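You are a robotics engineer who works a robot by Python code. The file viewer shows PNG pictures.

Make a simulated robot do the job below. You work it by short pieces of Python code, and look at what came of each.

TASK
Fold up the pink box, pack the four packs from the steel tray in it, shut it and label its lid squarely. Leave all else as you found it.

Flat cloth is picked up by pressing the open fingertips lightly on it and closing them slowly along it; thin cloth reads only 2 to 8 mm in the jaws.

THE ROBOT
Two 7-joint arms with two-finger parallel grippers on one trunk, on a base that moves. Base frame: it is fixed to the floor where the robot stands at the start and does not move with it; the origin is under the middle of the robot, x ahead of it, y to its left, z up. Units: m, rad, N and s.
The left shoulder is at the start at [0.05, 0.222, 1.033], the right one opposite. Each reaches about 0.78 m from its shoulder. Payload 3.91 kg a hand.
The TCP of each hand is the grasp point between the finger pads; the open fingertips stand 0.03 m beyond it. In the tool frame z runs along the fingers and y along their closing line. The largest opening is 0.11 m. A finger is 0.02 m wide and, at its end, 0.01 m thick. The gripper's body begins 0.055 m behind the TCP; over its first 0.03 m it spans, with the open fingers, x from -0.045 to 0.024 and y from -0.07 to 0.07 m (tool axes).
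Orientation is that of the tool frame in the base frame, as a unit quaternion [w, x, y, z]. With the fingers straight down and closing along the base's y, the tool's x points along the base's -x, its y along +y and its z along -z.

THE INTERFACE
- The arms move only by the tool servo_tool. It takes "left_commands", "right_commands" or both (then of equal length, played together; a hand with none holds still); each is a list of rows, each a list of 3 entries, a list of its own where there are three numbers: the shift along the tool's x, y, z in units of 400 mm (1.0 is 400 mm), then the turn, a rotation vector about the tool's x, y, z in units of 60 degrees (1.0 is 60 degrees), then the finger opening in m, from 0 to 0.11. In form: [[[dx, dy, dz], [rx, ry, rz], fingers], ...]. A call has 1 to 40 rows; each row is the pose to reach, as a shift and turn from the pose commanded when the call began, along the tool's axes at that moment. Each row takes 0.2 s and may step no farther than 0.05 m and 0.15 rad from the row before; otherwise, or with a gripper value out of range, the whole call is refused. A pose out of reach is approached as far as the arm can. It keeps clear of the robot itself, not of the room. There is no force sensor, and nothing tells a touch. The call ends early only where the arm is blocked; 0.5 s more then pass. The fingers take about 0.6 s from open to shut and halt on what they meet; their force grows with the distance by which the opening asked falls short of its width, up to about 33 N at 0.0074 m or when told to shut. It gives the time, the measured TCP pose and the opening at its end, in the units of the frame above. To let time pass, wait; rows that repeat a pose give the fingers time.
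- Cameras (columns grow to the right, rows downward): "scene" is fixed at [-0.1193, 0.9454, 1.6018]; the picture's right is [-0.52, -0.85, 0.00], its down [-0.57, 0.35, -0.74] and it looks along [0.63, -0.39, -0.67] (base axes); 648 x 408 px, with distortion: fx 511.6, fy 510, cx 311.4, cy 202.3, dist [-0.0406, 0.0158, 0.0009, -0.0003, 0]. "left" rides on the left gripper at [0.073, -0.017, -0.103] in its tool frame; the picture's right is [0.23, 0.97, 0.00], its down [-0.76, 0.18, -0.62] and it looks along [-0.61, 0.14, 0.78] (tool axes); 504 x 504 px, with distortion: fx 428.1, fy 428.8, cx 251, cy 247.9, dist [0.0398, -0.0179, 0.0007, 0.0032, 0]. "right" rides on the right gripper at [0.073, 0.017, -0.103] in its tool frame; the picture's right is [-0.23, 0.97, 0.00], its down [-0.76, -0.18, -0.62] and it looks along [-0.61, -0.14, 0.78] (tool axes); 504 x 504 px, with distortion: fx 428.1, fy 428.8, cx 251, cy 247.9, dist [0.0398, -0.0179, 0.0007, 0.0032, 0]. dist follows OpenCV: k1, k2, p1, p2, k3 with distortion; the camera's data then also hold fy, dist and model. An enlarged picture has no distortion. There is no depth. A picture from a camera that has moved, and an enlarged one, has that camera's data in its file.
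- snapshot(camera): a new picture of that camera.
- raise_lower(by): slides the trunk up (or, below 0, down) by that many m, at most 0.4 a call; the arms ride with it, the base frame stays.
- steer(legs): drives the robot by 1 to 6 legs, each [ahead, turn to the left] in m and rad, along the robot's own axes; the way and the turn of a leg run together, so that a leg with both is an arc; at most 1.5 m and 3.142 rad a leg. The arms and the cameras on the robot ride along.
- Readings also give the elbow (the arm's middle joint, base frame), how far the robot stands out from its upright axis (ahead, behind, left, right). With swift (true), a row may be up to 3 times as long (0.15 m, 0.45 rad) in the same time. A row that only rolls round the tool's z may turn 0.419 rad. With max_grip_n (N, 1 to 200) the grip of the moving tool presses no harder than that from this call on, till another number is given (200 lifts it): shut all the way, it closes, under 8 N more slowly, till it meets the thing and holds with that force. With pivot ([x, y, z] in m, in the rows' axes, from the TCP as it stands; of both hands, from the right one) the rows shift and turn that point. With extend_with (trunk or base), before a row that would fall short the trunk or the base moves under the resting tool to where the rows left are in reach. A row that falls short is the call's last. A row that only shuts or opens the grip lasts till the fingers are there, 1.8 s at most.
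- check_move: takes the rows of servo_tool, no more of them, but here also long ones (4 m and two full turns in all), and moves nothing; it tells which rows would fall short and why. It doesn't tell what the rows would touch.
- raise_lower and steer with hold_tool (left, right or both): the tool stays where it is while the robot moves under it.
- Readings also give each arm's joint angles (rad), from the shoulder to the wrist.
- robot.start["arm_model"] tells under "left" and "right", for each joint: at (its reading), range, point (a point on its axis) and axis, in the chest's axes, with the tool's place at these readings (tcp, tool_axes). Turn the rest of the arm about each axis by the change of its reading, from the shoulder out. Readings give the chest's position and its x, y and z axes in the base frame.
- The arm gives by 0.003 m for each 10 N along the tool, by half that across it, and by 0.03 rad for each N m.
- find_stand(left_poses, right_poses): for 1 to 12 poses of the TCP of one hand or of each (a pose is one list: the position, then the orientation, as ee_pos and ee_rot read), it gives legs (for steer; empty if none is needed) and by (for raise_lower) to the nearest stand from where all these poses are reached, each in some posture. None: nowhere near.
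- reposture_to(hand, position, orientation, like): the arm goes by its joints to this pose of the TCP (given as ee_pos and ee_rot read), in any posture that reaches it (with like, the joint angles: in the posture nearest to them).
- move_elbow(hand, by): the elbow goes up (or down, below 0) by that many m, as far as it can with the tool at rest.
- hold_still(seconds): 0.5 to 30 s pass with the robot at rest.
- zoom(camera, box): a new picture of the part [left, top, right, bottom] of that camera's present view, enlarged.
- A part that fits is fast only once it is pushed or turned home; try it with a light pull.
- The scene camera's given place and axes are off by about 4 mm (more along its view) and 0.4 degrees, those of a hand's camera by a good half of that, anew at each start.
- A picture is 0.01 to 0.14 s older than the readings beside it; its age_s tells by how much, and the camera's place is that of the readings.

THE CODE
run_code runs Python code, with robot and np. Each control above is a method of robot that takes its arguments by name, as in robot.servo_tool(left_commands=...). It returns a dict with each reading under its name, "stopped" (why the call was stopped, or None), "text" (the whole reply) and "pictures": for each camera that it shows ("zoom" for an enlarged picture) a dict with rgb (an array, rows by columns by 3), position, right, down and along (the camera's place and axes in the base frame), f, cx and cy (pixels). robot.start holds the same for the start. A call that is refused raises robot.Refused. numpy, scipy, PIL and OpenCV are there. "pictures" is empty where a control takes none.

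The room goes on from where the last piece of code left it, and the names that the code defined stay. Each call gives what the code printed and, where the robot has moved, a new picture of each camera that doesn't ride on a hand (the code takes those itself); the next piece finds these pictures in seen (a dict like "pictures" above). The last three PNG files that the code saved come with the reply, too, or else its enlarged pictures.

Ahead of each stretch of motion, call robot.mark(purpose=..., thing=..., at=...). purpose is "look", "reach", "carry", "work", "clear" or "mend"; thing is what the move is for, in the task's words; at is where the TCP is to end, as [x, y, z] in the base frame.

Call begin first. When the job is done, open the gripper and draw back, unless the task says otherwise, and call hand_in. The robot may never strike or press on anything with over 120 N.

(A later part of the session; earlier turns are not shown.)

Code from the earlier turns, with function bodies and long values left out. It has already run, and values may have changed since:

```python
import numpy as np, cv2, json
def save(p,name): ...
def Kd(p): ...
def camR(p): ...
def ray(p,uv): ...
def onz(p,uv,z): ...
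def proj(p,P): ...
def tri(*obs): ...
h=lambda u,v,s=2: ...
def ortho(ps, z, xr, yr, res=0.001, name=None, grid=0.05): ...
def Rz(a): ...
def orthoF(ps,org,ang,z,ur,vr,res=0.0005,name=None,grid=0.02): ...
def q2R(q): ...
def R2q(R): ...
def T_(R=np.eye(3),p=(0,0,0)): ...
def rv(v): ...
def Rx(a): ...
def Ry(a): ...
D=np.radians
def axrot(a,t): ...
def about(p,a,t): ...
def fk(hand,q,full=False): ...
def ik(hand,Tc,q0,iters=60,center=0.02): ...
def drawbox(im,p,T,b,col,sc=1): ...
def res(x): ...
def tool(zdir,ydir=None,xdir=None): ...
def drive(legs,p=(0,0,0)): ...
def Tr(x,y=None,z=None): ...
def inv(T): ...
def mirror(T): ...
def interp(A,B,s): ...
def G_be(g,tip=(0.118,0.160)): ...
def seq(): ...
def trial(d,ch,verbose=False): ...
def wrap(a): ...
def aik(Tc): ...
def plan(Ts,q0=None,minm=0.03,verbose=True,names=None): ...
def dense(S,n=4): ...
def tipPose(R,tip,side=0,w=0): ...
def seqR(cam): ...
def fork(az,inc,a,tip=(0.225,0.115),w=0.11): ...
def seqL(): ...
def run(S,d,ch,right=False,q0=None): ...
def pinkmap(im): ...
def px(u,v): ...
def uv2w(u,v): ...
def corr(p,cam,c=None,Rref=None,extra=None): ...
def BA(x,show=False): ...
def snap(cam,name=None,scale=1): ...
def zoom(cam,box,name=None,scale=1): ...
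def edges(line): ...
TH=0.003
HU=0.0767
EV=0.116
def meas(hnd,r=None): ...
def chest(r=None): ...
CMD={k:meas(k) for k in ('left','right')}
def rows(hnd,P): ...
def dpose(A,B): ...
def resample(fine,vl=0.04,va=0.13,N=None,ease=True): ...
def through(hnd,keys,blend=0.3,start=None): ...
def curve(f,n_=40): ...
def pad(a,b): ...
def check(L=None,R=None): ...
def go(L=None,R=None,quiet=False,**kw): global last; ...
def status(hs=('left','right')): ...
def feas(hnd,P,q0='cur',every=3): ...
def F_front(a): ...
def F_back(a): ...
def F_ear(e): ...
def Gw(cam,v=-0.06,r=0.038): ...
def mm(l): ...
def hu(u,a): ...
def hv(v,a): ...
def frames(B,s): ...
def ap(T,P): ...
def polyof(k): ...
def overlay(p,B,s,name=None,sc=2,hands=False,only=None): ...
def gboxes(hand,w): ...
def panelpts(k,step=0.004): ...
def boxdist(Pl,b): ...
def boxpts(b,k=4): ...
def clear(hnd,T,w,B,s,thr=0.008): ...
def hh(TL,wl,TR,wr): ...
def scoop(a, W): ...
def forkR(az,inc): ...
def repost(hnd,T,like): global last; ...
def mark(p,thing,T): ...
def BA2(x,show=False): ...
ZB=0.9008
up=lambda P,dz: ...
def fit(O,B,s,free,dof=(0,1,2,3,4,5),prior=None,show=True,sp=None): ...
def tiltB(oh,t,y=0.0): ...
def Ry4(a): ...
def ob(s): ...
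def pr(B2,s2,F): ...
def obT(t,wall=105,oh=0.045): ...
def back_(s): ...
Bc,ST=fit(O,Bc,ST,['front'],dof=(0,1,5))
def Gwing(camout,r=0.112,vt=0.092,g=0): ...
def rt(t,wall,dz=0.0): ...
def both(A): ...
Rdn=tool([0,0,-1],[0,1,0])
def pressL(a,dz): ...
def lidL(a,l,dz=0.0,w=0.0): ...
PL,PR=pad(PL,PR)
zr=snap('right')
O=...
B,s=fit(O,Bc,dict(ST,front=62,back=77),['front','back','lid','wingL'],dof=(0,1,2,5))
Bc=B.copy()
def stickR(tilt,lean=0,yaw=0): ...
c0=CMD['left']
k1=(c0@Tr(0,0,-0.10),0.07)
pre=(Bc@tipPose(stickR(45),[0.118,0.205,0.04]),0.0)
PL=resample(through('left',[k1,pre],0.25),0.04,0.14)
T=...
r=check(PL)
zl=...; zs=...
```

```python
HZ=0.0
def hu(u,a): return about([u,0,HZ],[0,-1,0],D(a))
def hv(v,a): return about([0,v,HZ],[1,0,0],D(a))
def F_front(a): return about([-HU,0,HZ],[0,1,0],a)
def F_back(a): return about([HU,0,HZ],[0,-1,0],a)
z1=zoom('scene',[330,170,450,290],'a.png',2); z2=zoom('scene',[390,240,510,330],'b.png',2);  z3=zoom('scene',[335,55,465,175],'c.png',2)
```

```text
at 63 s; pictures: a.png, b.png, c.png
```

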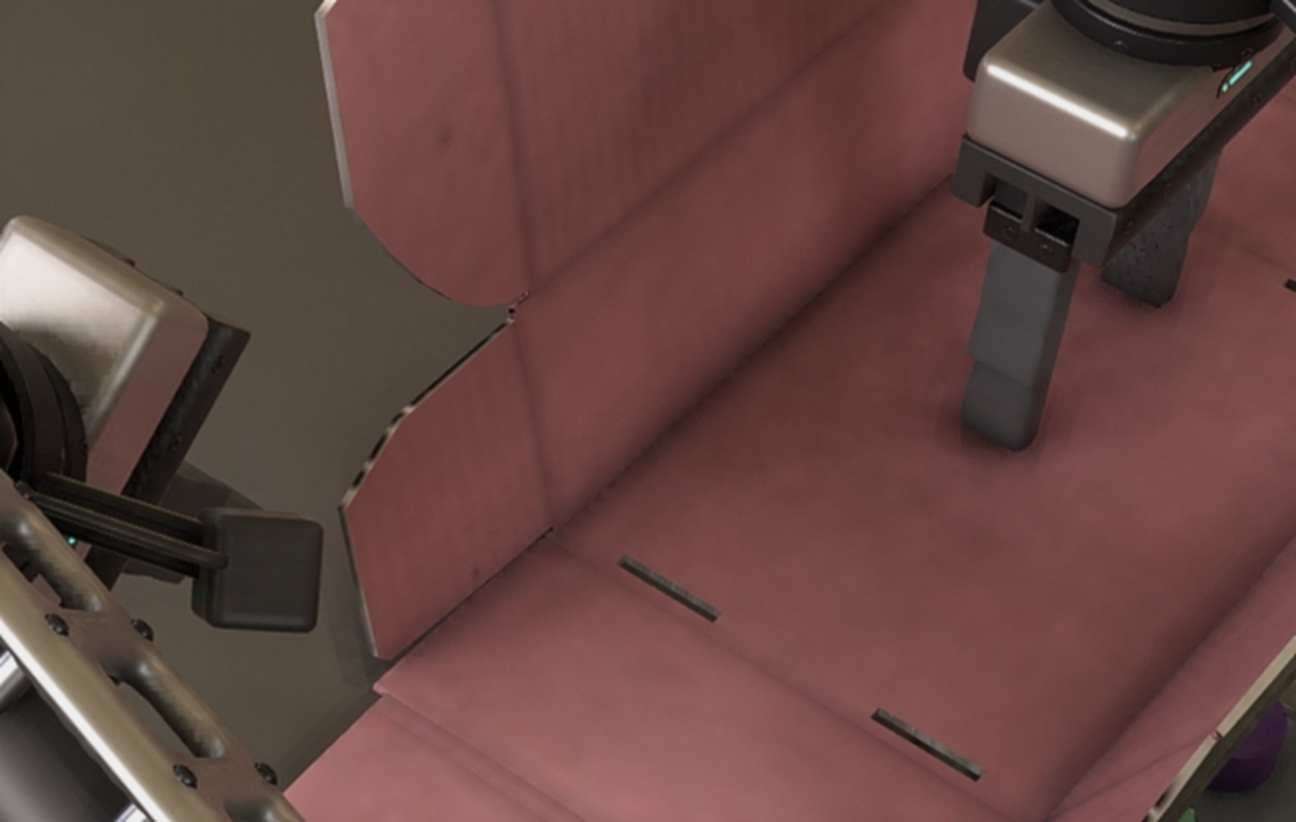

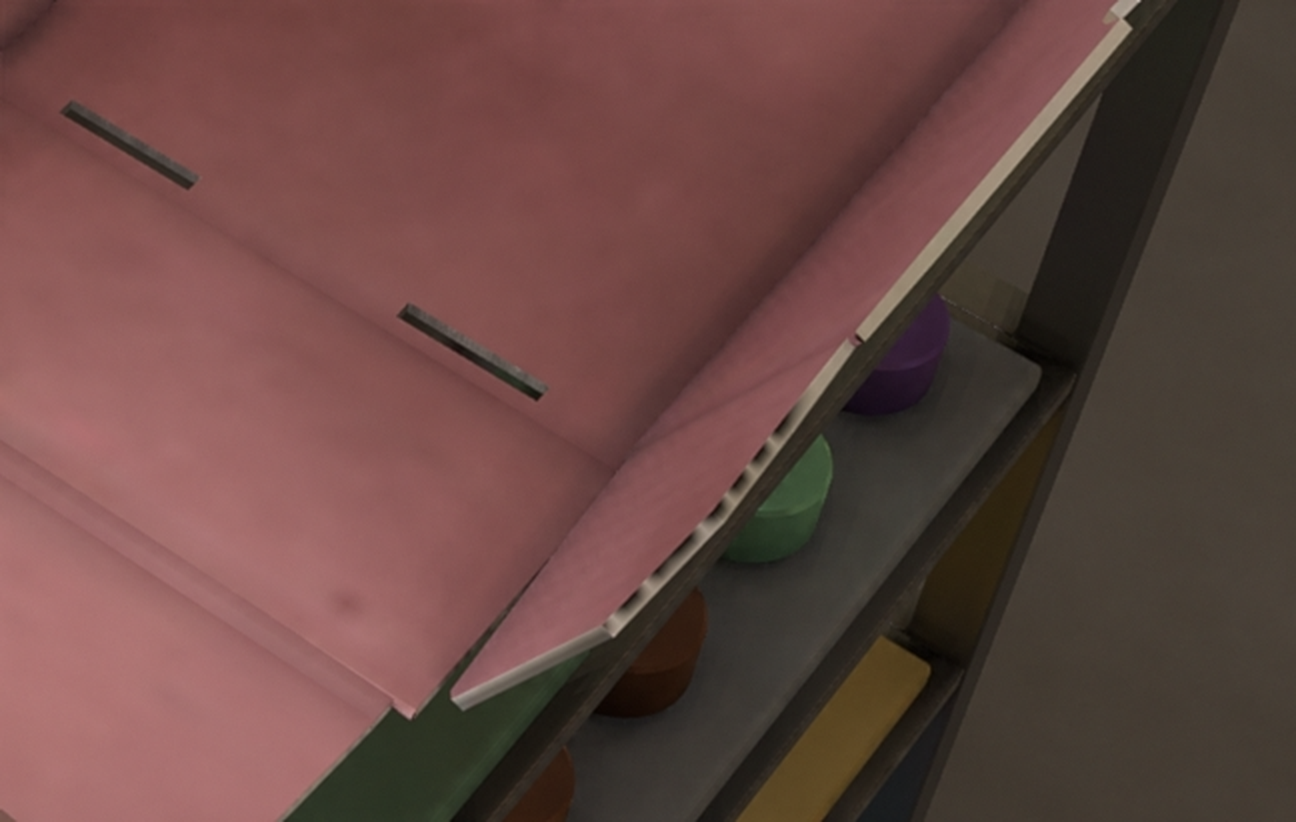

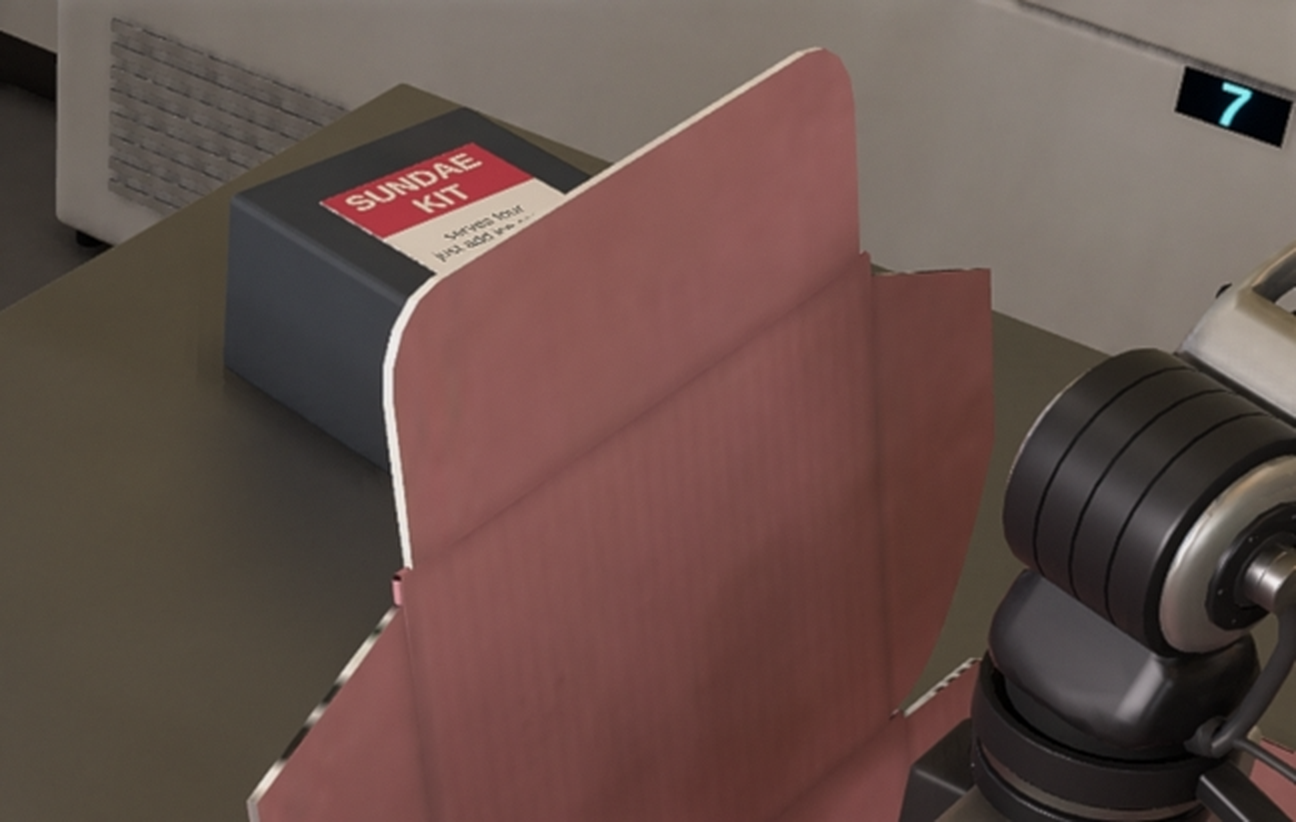

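```python
O=[(z1,2,'floor',(56.3,110),(626,556)),(z1,2,'floor',(25,110),(721,613)),(z1,2,'floor',(-24.8,110),(879,708)),(z1,2,'floor',(-56.3,110),(985,774)),(z1,2,'outerL',(78.5,193),(376,689)),(z2,2,'outerL',(-78.5,193),(412,714)),
 (zs,2,'innerR',(71.5,270),(806,310)),(zs,2,'innerR',(-71.5,270),(975,385)),
 (z1,2,'ebL',(132,188.3),(346,508)),(z1,2,'ebL',(84,188.3),(379,656)),(z1,2,'ebL',(145,163),(392,428)),(z1,2,'wingL',(217,171.8),(353,207)),(z1,2,'wingL',(272,171.8),(326,16)),(z1,2,'back',(149,116),(512,321)),
 (z3,2,'wingR',(272,171.8),(990,270)),(z3,2,'wingL',(272,171.8),(258,803)),(z3,2,'lid',(299,-108),(868,256)),
 (z2,2,'efL',(-132,188.3),(607,626)),(z2,2,'efL',(-84,188.3),(451,694)),(z2,2,'front',(-150.2,116),(856,332)),(z2,2,'front',(-150.2,11),(1117,19)),
 (zl,2,'ebL',(132,188.3),(428,203)),(zl,2,'ebL',(84,188.3),(622,106)),(zl,2,'outerL',(78.5,193),(668,98)),(zl,2,'back',(149,116),(118,63))]
for HZ in (0,-0.0015):
    B,s=fit(O,Bc,dict(ST,back=76),['front','back','lid','ebL','efL'],dof=(0,1,2,5),show=True)
```

```text
floor [ 56.3 110. ] 1.1
  floor [ 25. 110.] 1.2
  floor [-24.8 110. ] 1.2
  floor [-56.3 110. ] 0.3
  outerL [ 78.5 193. ] 0.1
  outerL [-78.5 193. ] 1.2
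  innerR [ 71.5 270. ] 1.4
  innerR [-71.5 270. ] 2.3
  ebL [132.  188.3] 1.3
  ebL [ 84.  188.3] 0.7
  ebL [145. 163.] 3.8
  wingL [217.  171.8] 0.5
  wingL [272.  171.8] 1.1
  back [149. 116.] 1.6
  wingR [272.  171.8] 1.0
  wingL [272.  171.8] 1.2
  lid [ 299. -108.] 2.2
  efL [-132.   188.3] 1.2
  efL [-84.  188.3] 1.3
  front [-150.2  116. ] 0.1
  front [-150.2   11. ] 1.4
  ebL [132.  188.3] 0.7
  ebL [ 84.  188.3] 1.4
  outerL [ 78.5 193. ] 1.8
  back [149. 116.] 1.6
box in table frame mm [37.2 -5.5 -1.9] rot deg [ 0.   0.  -0.2] {'front': np.float64(63.2), 'back': np.float64(73.6), 'lid': np.float64(3.4), 'ebL': np.float64(-1.9), 'efL': np.float64(-2.5)}
  floor [ 56.3 110. ] 0.8
  floor [ 25. 110.] 0.9
  floor [-24.8 110. ] 0.9
  floor [-56.3 110. ] 0.5
  outerL [ 78.5 193. ] 0.5
  outerL [-78.5 193. ] 1.0
  innerR [ 71.5 270. ] 0.8
  innerR [-71.5 270. ] 1.8
  ebL [132.  188.3] 1.4
  ebL [ 84.  188.3] 1.3
  ebL [145. 163.] 3.4
  wingL [217.  171.8] 0.5
  wingL [272.  171.8] 1.1
  back [149. 116.] 1.5
  wingR [272.  171.8] 1.0
  wingL [272.  171.8] 1.2
  lid [ 299. -108.] 2.4
  efL [-132.   188.3] 1.1
  efL [-84.  188.3] 1.2
  front [-150.2  116. ] 0.4
  front [-150.2   11. ] 1.2
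  ebL [132.  188.3] 1.0
  ebL [ 84.  188.3] 0.9
  outerL [ 78.5 193. ] 1.9
  back [149. 116.] 1.2
box in table frame mm [36.8 -4.8 -0.2] rot deg [ 0.   0.  -0.3] {'front': np.float64(62.4), 'back': np.float64(72.7), 'lid': np.float64(4.2), 'ebL': np.float64(-2.6), 'efL': np.float64(-3.1)}
at 63 s; pictures: none, as the robot has not moved
```

```python
HZ=-0.0015
Bc,ST=fit(O,Bc,dict(ST,back=75),['front','back','lid','ebL','efL'],dof=(0,1,5),show=False)
def fingerpts(w,which=(1,-1),ext=0.001):
    out=[]
    for sg in which:
        for x in (-.01,0,.01):
            for y,zs_ in ((0,np.arange(0.03+ext,-0.056,-0.002)),(.008,[0.03+ext]),(.010,np.arange(0.027,0.004,-0.002)),(.015,np.arange(0.004,-0.056,-0.002))):
                out+=[(x,sg*(w/2+y),z) for z in zs_]
    return np.array(out)
def touch(R,F,k,anchor,w=0.0,side=-1,which=(1,-1),tipy=0.0,gap=0.0):
    """pose with tip over anchor (panel coordinates), slid along the panel's normal till the fingers touch its outer (side -1) or inner face"""
    T=T_(R,ap(F,[anchor[0],anchor[1],0])[0]-R@np.array([0,tipy,0.03]))
    Pl=ap(inv(F)@T,fingerpts(w,which)); poly=(polyof(k)[:,:2]*1000).astype(np.float32)
    ins=np.array([cv2.pointPolygonTest(poly,(float(p[0]*1000),float(p[1]*1000)),True)>=-0.5 for p in Pl])
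    d=(-TH-gap-Pl[ins,2].max()) if side<0 else (gap-Pl[ins,2].min())
    return Tr(F[:3,2]*d)@T
def earB(e,wall=77,gap=0.0):
    F=frames(Bc,dict(ST,back=wall,ebL=e))['ebL']
    R=Bc[:3,:3]@stickR(45-7*np.clip((e-60)/90,0,1),14*np.clip((e-40)/90,0,1))
    return (touch(R,F,'ebL',(HU+0.023,EV+0.053),gap=gap),0.0)
es=[0,12,30,48,66,84,102,120,136,147,151]
PL=[(interp(CMD['left'],earB(0,75,0.006)[0],0.6),0.0),earB(0,75,0.006)]+[earB(e) for e in es[1:]]
for (T,w),e in zip(PL[1:],es): print(e,(ap(inv(Bc)@T,[0,0,.03])[0]*1000).round(0),clear('left',T,w,Bc,dict(ST,back=77,ebL=e),0.012),round(hh(T,0,CMD['right'],0.07),3))
r=check(PL)
```

```text
box in table frame mm [35.6 -1.9  3. ] rot deg [ 0.   0.  -0.2] {'front': np.float64(62.7), 'back': np.float64(72.8), 'lid': np.float64(4.3), 'ebL': np.float64(-2.6), 'efL': np.float64(-2.8)}
0 [109. 169.  14.] ['fing+1/ebL 11', 'tip-1/ebL 11', 'fing-1/ebL 7', 'tip+1/TABLE 10'] 0.167
12 [ 86. 171.  20.] ['tip+1/ebL 5', 'fing+1/ebL 4', 'tip-1/ebL 2', 'fing-1/ebL -1'] 0.158
30 [ 68. 169.  24.] ['tip+1/ebL 5', 'fing+1/ebL 9', 'tip-1/ebL -0', 'fing-1/ebL 2'] 0.151
48 [ 52. 162.  28.] ['tip+1/ebL 6', 'tip-1/ebL -1', 'fing-1/ebL 6'] 0.14
66 [ 39. 148.  31.] ['tip+1/ebL 7', 'tip-1/ebL -1', 'fing-1/ebL 9'] 0.126
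84 [ 31. 131.  33.] ['tip+1/ebL 7', 'tip-1/ebL -0', 'fing-1/ebL 12'] 0.109
102 [ 29. 114.  33.] ['tip+1/ebL 6', 'tip-1/ebL 0'] 0.094
120 [32. 99. 32.] ['tip+1/ebL 5', 'tip-1/ebL 1'] 0.08
136 [38. 86. 31.] ['tip+1/ebL 4', 'tip-1/ebL 1'] 0.068
147 [45. 78. 30.] ['tip+1/ebL 2', 'tip-1/ebL 1'] 0.061
151 [47. 75. 29.] ['tip+1/ebL 2', 'tip-1/ebL 1'] 0.057
every row is in reach
at 63 s; pictures: scene
```

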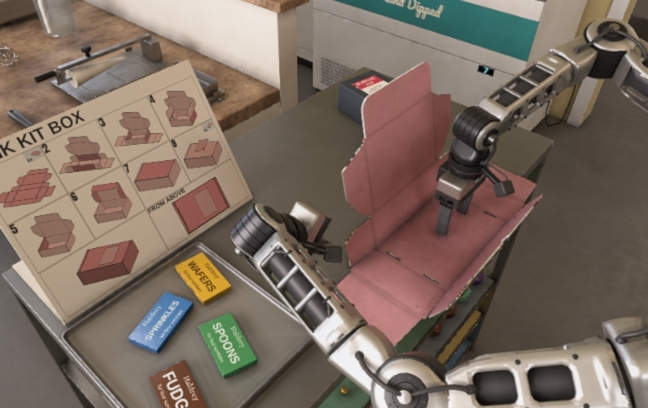

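```python
mark('work','pink box',PL[-1][0]); go(PL)
ST.update(ebL=151,back=76)
zs=zoom('scene',[330,130,530,290]); overlay(zs,Bc,ST,'b.png',2);
zl=snap('left'); overlay(zl,Bc,ST,'c.png',2);
```

```text
left t=66.1 err mm (table axes) [-0.8 -0.2  0.2] rot deg [-0.2 -0.1 -0.1] w 0.0002 q [ 0.83  0.62 -0.74  1.82  1.35 -1.35  0.74] chest z 1.1483
at 66 s; pictures: scene, b.png, c.png
```

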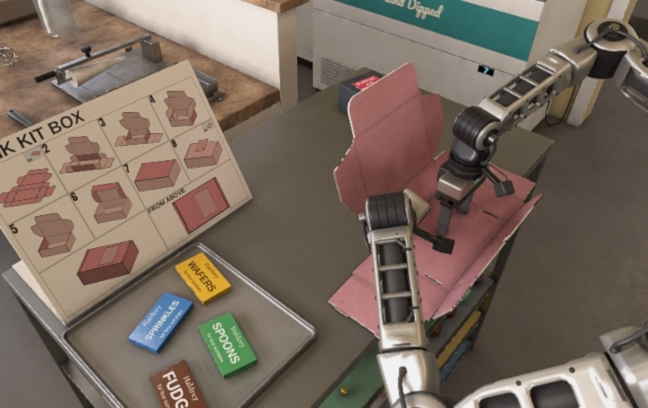

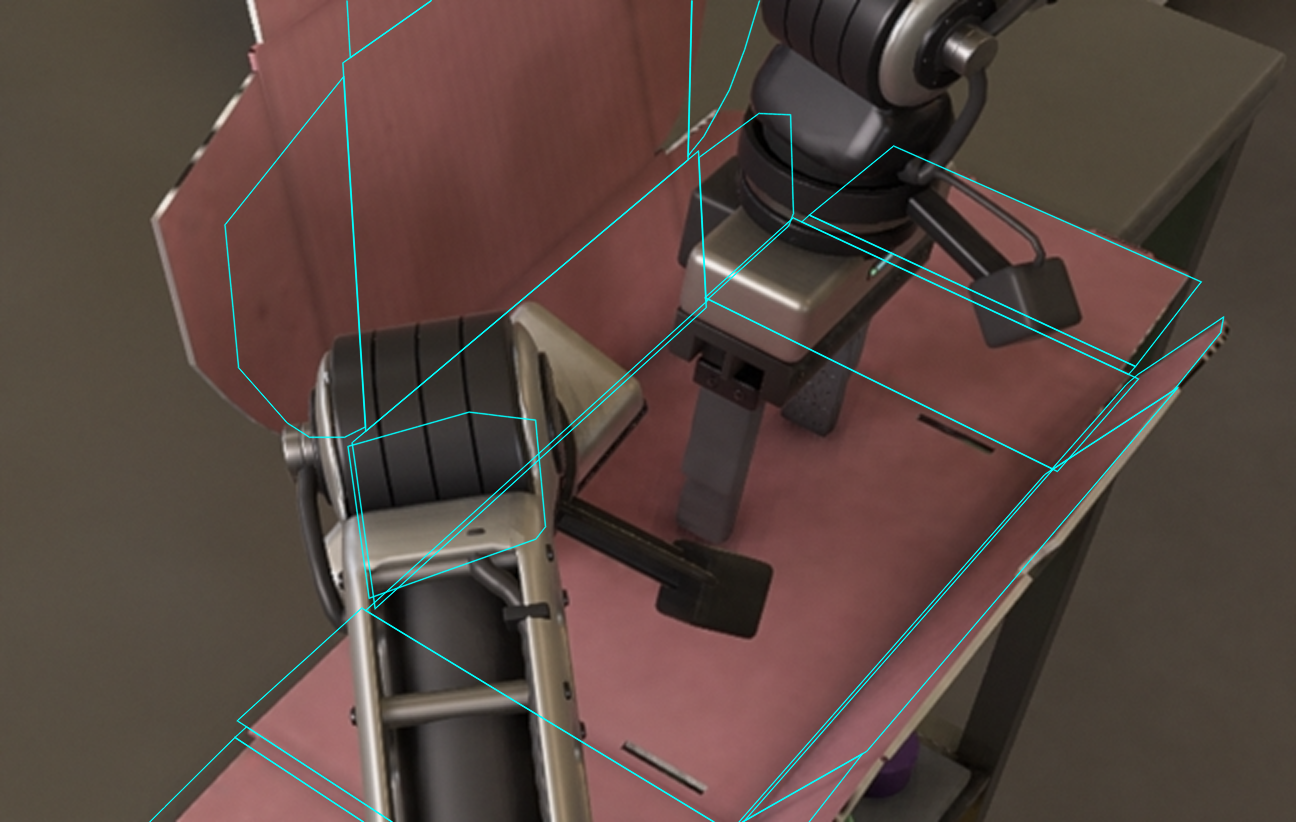

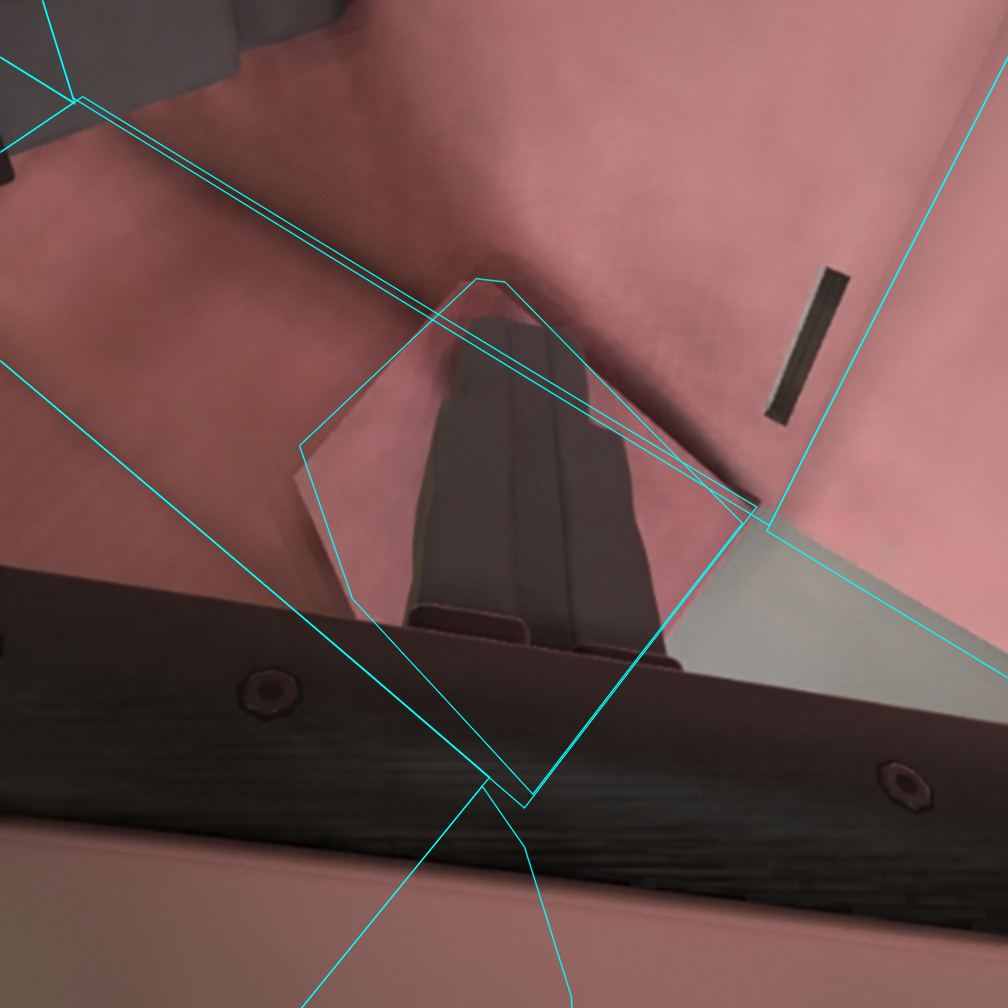

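```python
PL=[earB(e,71) for e in (142,124,106,88,72)]
T=PL[-1][0]; up1=Bc@tipPose(stickR(38,3),[0.015,0.165,0.06])
PL+=[(up1,0.0)]
mark('work','pink box',PL[-1][0]); go(PL)
ST.update(ebL=82,back=72)
zs=zoom('scene',[310,100,560,330]); overlay(zs,Bc,ST,'b.png',2);
zl=snap('left'); overlay(zl,Bc,ST,'c.png',2);
```

```text
left t=67.8 err mm (table axes) [ 1.2  0.7 -0.5] rot deg [ 0.  -0.3 -0.1] w 0.0002 q [ 0.85  0.84 -0.62  1.78  1.66 -1.54  0.69] chest z 1.1485
at 68 s; pictures: scene, b.png, c.png
```

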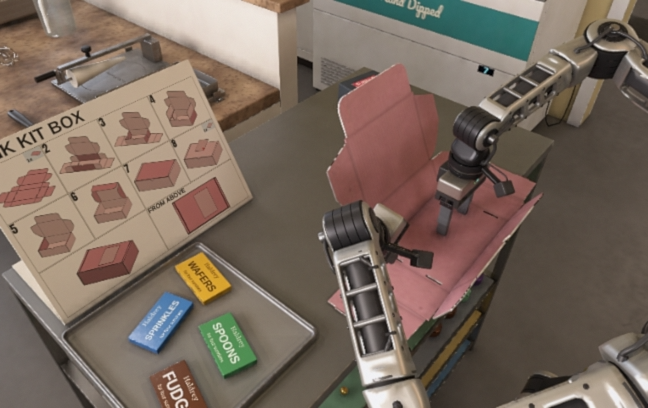

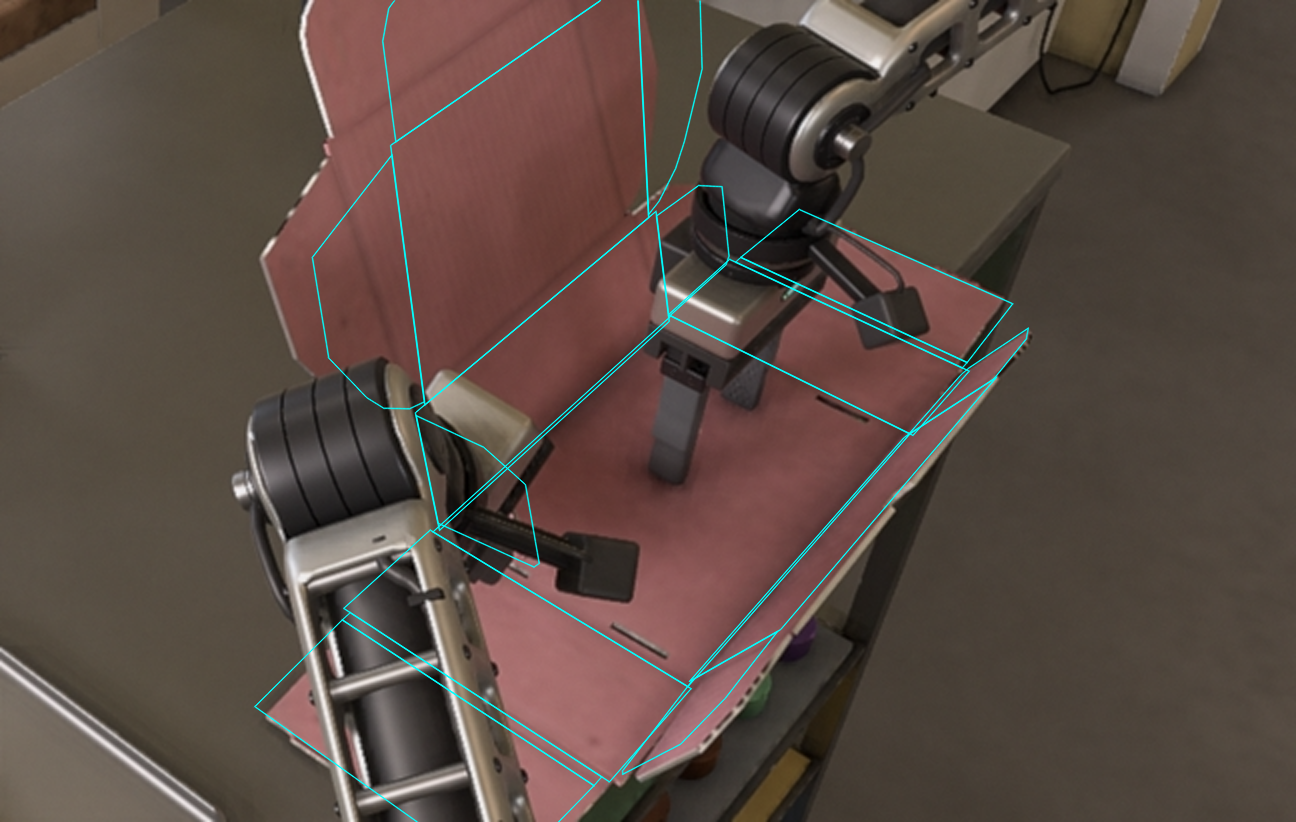

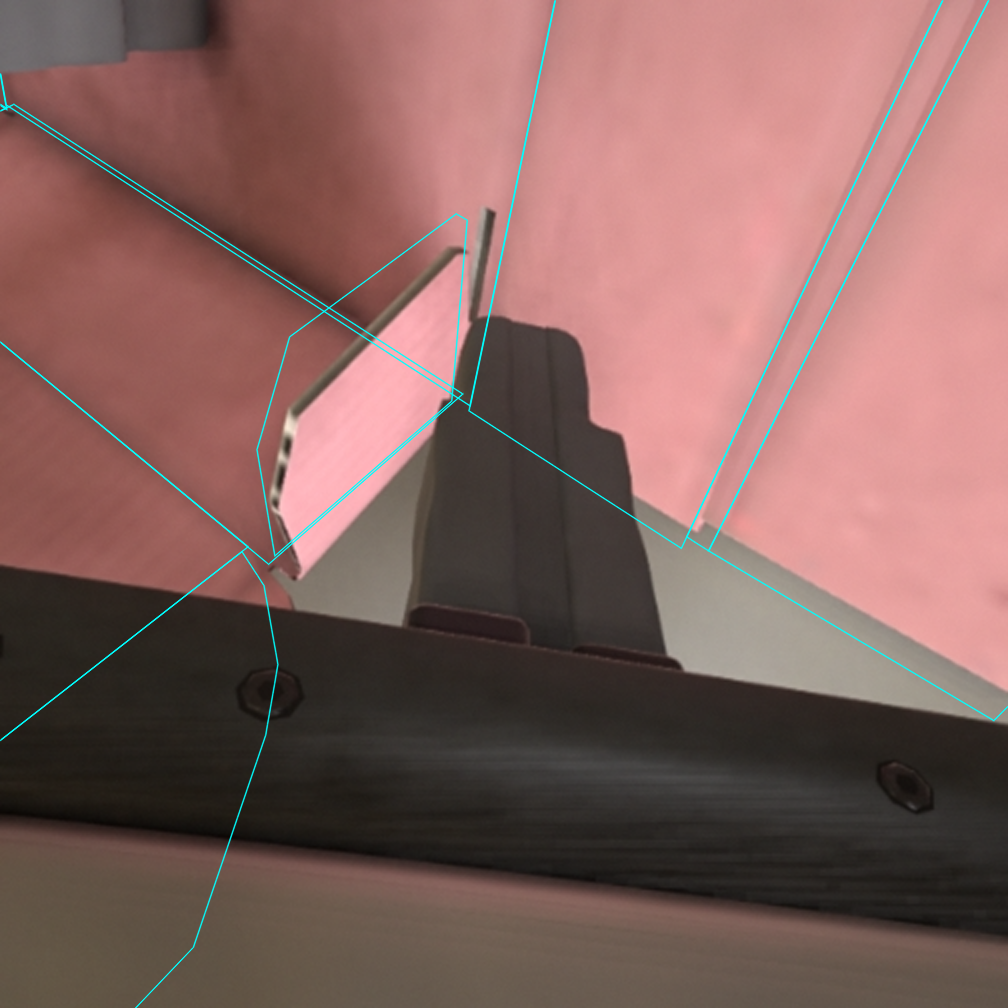

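```python
O=[(zs,2,'floor',(-56.3,112),(666,655)),(zs,2,'floor',(-24.8,112),(612,626)),(zs,2,'floor',(-56.3,-112),(867,419)),(zs,2,'floor',(-24.8,-112),(818,398)),(zs,2,'innerL',(71.5,270),(267,713)),
 (zl,2,'outerL',(78.5,193),(698,531)),(zl,2,'floor',(25,110),(483,208)),(zl,2,'floor',(25,114.2),(496,214)),
 (zs,2,'wingL',(272,171.8),(268,259)),(zs,2,'wingL',(217,171.8),(301,360)),(zs,2,'lid',(299,108),(333,149)),
 (zl,2,'ebL',(132,188.3),(286,411)),(zl,2,'ebL',(132,188.3,-3),(298,417)),(zl,2,'ebL',(84,188.3),(448,247)),(zl,2,'ebL',(148,116,-3),(298,578)),
 (zs,2,'efL',(-132,188.3),(701,748)),(zs,2,'efL',(-84,188.3),(636,776)),(zs,2,'front',(-150.2,11),(891,507))]
Bc,ST=fit(O,Bc,dict(ST,back=63,ebL=80),['front','back','lid','ebL'],dof=(0,1,5))
```

```text
floor [-56.3 112. ] 1.6
  floor [-24.8 112. ] 0.7
  floor [ -56.3 -112. ] 0.9
  floor [ -24.8 -112. ] 1.8
  innerL [ 71.5 270. ] 2.4
  outerL [ 78.5 193. ] 1.0
  floor [ 25. 110.] 1.1
  floor [ 25.  114.2] 1.1
  wingL [272.  171.8] 0.7
  wingL [217.  171.8] 1.3
  lid [299. 108.] 1.9
  ebL [132.  188.3] 0.5
  ebL [132.  188.3  -3. ] 0.1
  ebL [ 84.  188.3] 0.1
  ebL [148. 116.  -3.] 1.2
  efL [-132.   188.3] 1.3
  efL [-84.  188.3] 1.1
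  front [-150.2   11. ] 1.3
box in table frame mm [34.6 -2.1  3. ] rot deg [0.  0.  1.4] {'front': np.float64(61.6), 'back': np.float64(62.5), 'lid': np.float64(5.2), 'ebL': np.float64(76.5)}
at 68 s; pictures: none, as the robot has not moved
```

```python
def earB(e,wall=77,gap=0.0,r=0.023):
    F=frames(Bc,dict(ST,back=wall,ebL=e))['ebL']
    R=Bc[:3,:3]@stickR(38,3+11*np.clip((e-80)/60,0,1))
    return (touch(R,F,'ebL',(HU+r,EV+0.053),gap=gap),0.0)
es=[78,100,122,144,163,175,177]
PL=[earB(76,62.5,0.006)]+[earB(e,62) for e in es[1:]]
for (T,w),e in zip(PL,es): print(e,(ap(inv(Bc)@T,[0,0,.03])[0]*1000).round(0),clear('left',T,w,Bc,dict(ST,ebL=e),0.012),round(hh(T,0,CMD['right'],0.07),3))
r=check(PL)
if 'every row' in r['text']:
    mark('work','pink box',PL[-1][0]); go(PL)
    ST.update(ebL=175)
    zl=snap('left'); overlay(zl,Bc,ST,'c.png',2);
```

```text
78 [ 45. 145.  41.] ['tip-1/ebL 7'] 0.12
100 [ 40. 116.  44.] ['tip+1/ebL 7', 'tip-1/ebL 0'] 0.092
122 [43. 97. 42.] ['tip+1/ebL 5', 'tip-1/ebL 1'] 0.075
144 [53. 79. 37.] ['tip+1/ebL 2', 'tip-1/ebL 1'] 0.061
163 [65. 68. 31.] ['tip+1/ebL 1', 'tip-1/ebL 2'] 0.051
175 [73. 64. 27.] ['tip+1/back 4', 'tip-1/back 8', 'tip+1/ebL 1', 'fing+1/ebL 12', 'tip-1/ebL 3'] 0.047
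177 [74. 64. 26.] ['tip+1/back 2', 'tip-1/back 6', 'tip+1/ebL 1', 'fing+1/ebL 11', 'tip-1/ebL 4'] 0.047
every row is in reach
left t=69.9 err mm (table axes) [-0.9 -1.8  1.5] rot deg [-0.   0.2 -0. ] w 0.0002 q [ 0.88  0.57 -0.78  1.71  1.33 -1.33  0.74] chest z 1.1485
at 70 s; pictures: scene, c.png
```

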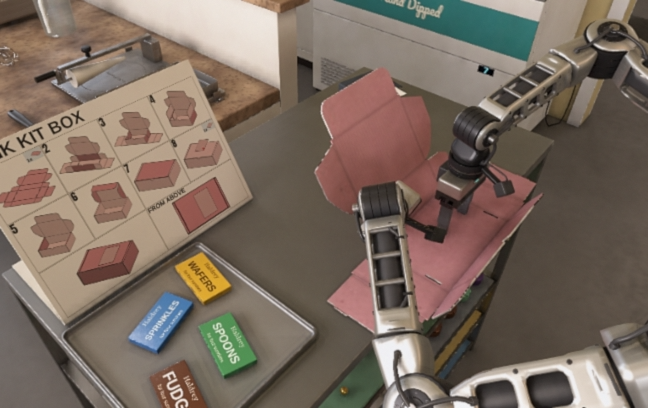

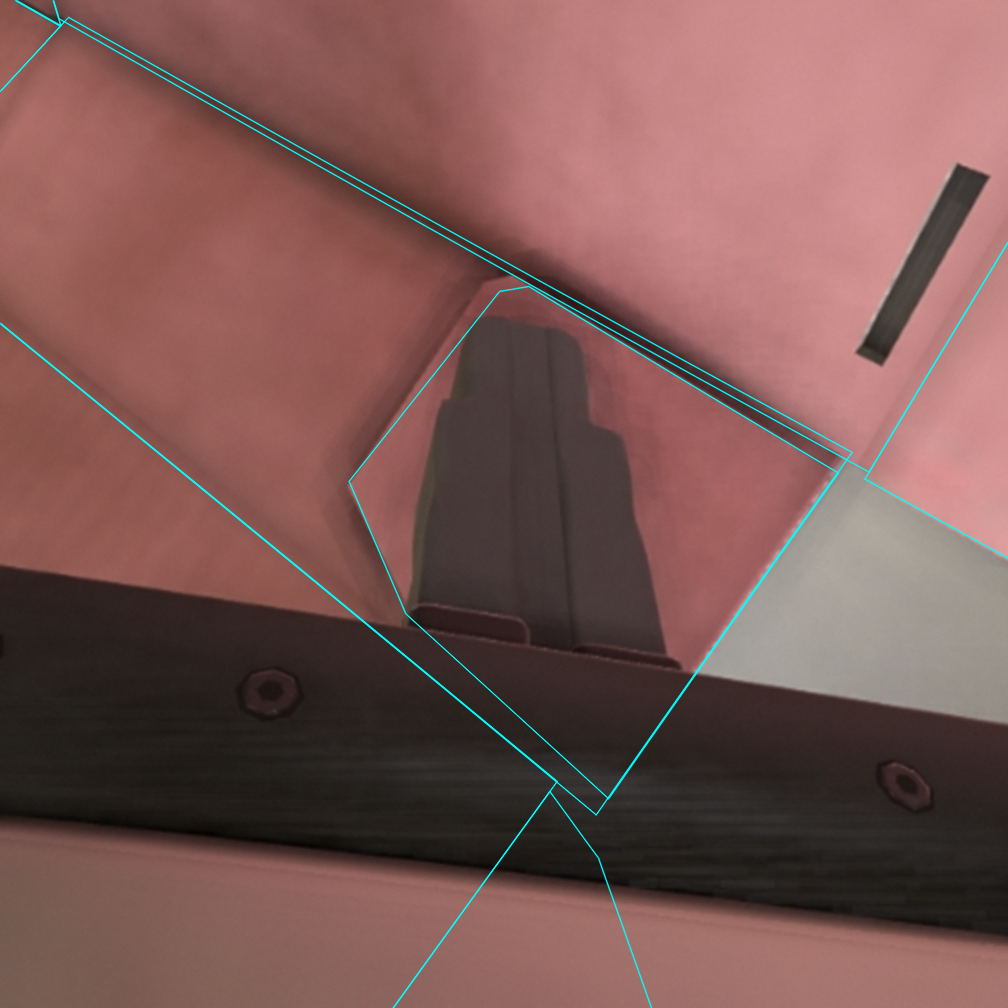

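```python
PL=[earB(e,59) for e in (166,146,124,102,84)]
def earGrip(wall,e=90,back=True,pit0=-12,wall0=61,along=0.054,r=0.036):
    k='ebL' if back else 'efL'; key='back' if back else 'front'; sg=1 if back else -1
    F0=frames(Bc,dict(ST,**{key:wall0,k:90}))[k]; F=frames(Bc,dict(ST,**{key:wall,k:e}))[k]
    T0=tipPose(Bc[:3,:3]@stickR(0,pit0),ap(F0,[sg*(HU+r),EV+along,-TH/2])[0])
    return F@inv(F0)@T0
over=(earGrip(61)@Tr(0,0,-0.042),0.036)
k1=(Bc@tipPose(stickR(28,0),[0.045,0.15,0.095]),0.005)
PL+=resample(through('left',[k1,over],0.4,start=PL[-1]),0.03,0.14)
for (T,w) in PL[4:]: print((ap(inv(Bc)@T,[0,0,.03])[0]*1000).round(0),clear('left',T,w,Bc,dict(ST,back=60,ebL=88),0.008),round(hh(T,w,CMD['right'],0.07),3))
r=check(PL)
if 'every row' in r['text']:
    mark('reach','pink box',PL[-1][0]); go(PL)
    ST.update(ebL=88,back=60)
    zl=snap('left'); overlay(zl,Bc,ST,'c.png',2);
```

```text
[ 44. 131.  45.] ['tip-1/ebL 3'] 0.106
[ 44. 136.  57.] ['tip-1/ebL 7'] 0.106
[ 45. 144.  82.] [] 0.112
[ 47. 143.  92.] [] 0.107
[ 49. 136.  95.] [] 0.096
[ 52. 128.  95.] [] 0.077
[ 54. 120.  97.] [] 0.059
[ 56. 116.  97.] [] 0.049
every row is in reach
left t=72.7 err mm (table axes) [ 1.1 -0.  -1.7] rot deg [ 0.4  0.1 -0.1] w 0.0362 q [ 1.52  0.36 -1.26  1.26  1.61 -1.97  0.94] chest z 1.1483
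at 73 s; pictures: scene, c.png
```

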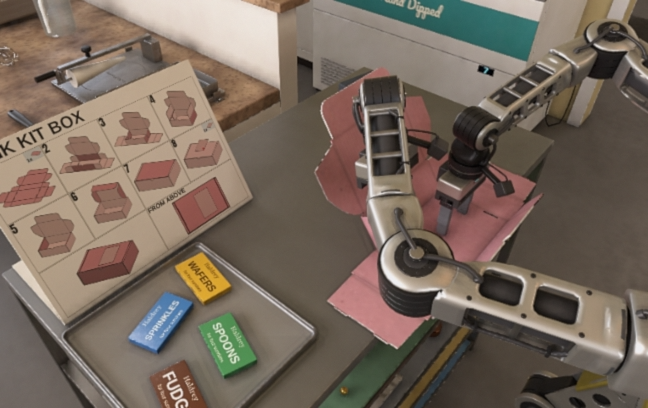

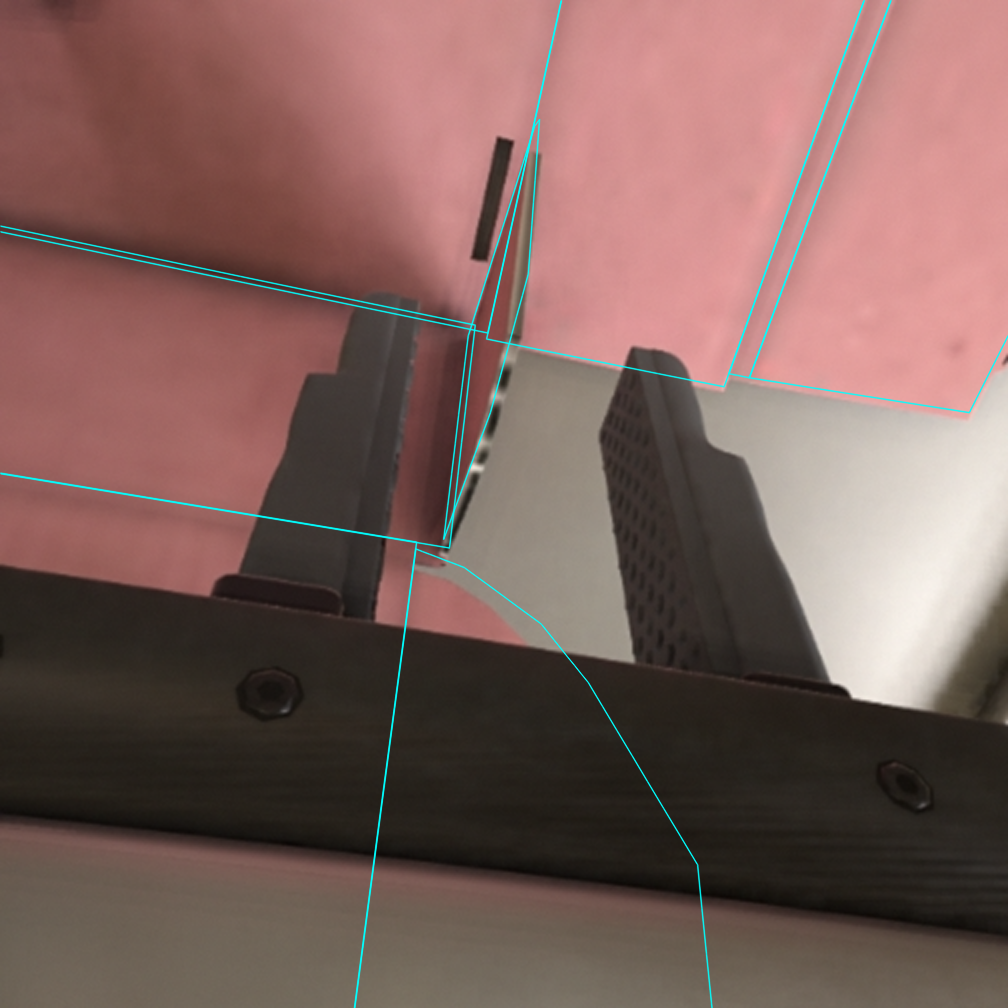

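```python
zs=zoom('scene',[290,50,620,340])
O=[(zl,2,'floor',(25,110),(497,137)),(zl,2,'floor',(56.3,114.2),(488,261)),(zl,2,'outerL',(78.5,193),(722,390)),(zl,2,'innerL',(71.5,270),(968,418)),
 (zl,2,'ebL',(132,188.3),(509,337)),(zl,2,'ebL',(84,188.3),(531,152)),(zl,2,'back',(151,108),(416,565)),(zl,2,'ebL',(145,163),(473,467))]
B,s=fit(O,Bc,dict(ST,back=56,ebL=89),['back','ebL'],dof=(0,1),sp=[.002,.002,1,1,1,1])
w0=s['back']; ST.update(back=w0)
eg=lambda a:earGrip(a,90,True,-12,w0)
PL=[(interp(CMD['left'],eg(w0),0.5),0.03),(eg(w0),0.018),(eg(w0),0.0)]+[(eg(a),0.0) for a in np.r_[w0+3,np.linspace(w0+10,88,4),91]]
T=PL[-1][0]
print(clear('left',T,0.003,Bc,dict(ST,back=91,ebL=90),0.015),hh(T,0.03,CMD['right'],0.07))
PL+=[(T,0.0),(T,0.012),(T,0.03)]
r=check(PL)
if 'every row' in r['text']:
    mark('work','pink box',PL[-1][0]); go(PL,max_grip_n=12)
    ST.update(ebL=90,back=77)
    zl=snap('left'); overlay(zl,Bc,ST,'c.png',2); zs=zoom('scene',[290,50,620,340]); overlay(zs,Bc,ST,'b.png',2)
```

```text
floor [ 25. 110.] 0.6
  floor [ 56.3 114.2] 0.8
  outerL [ 78.5 193. ] 1.0
  innerL [ 71.5 270. ] 0.8
  ebL [132.  188.3] 0.4
  ebL [ 84.  188.3] 0.7
  back [151. 108.] 0.6
  ebL [145. 163.] 1.1
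box in table frame mm [35.6 -1.1  3. ] rot deg [0.  0.  1.4] {'back': np.float64(52.9), 'ebL': np.float64(89.7)}
['tip+1/ebL -0', 'fing+1/ebL -0', 'tip-1/ebL 0', 'fing-1/ebL 0'] 0.030756918304811736
every row is in reach
left t=77.2 err mm (table axes) [ 0.8 -0.6 -3.6] rot deg [-0.   0.   0.2] w 0.0306 q [ 1.5   0.66 -1.54  2.11  1.06 -1.53  1.46] chest z 1.1412
at 77 s; pictures: scene, c.png, b.png
```

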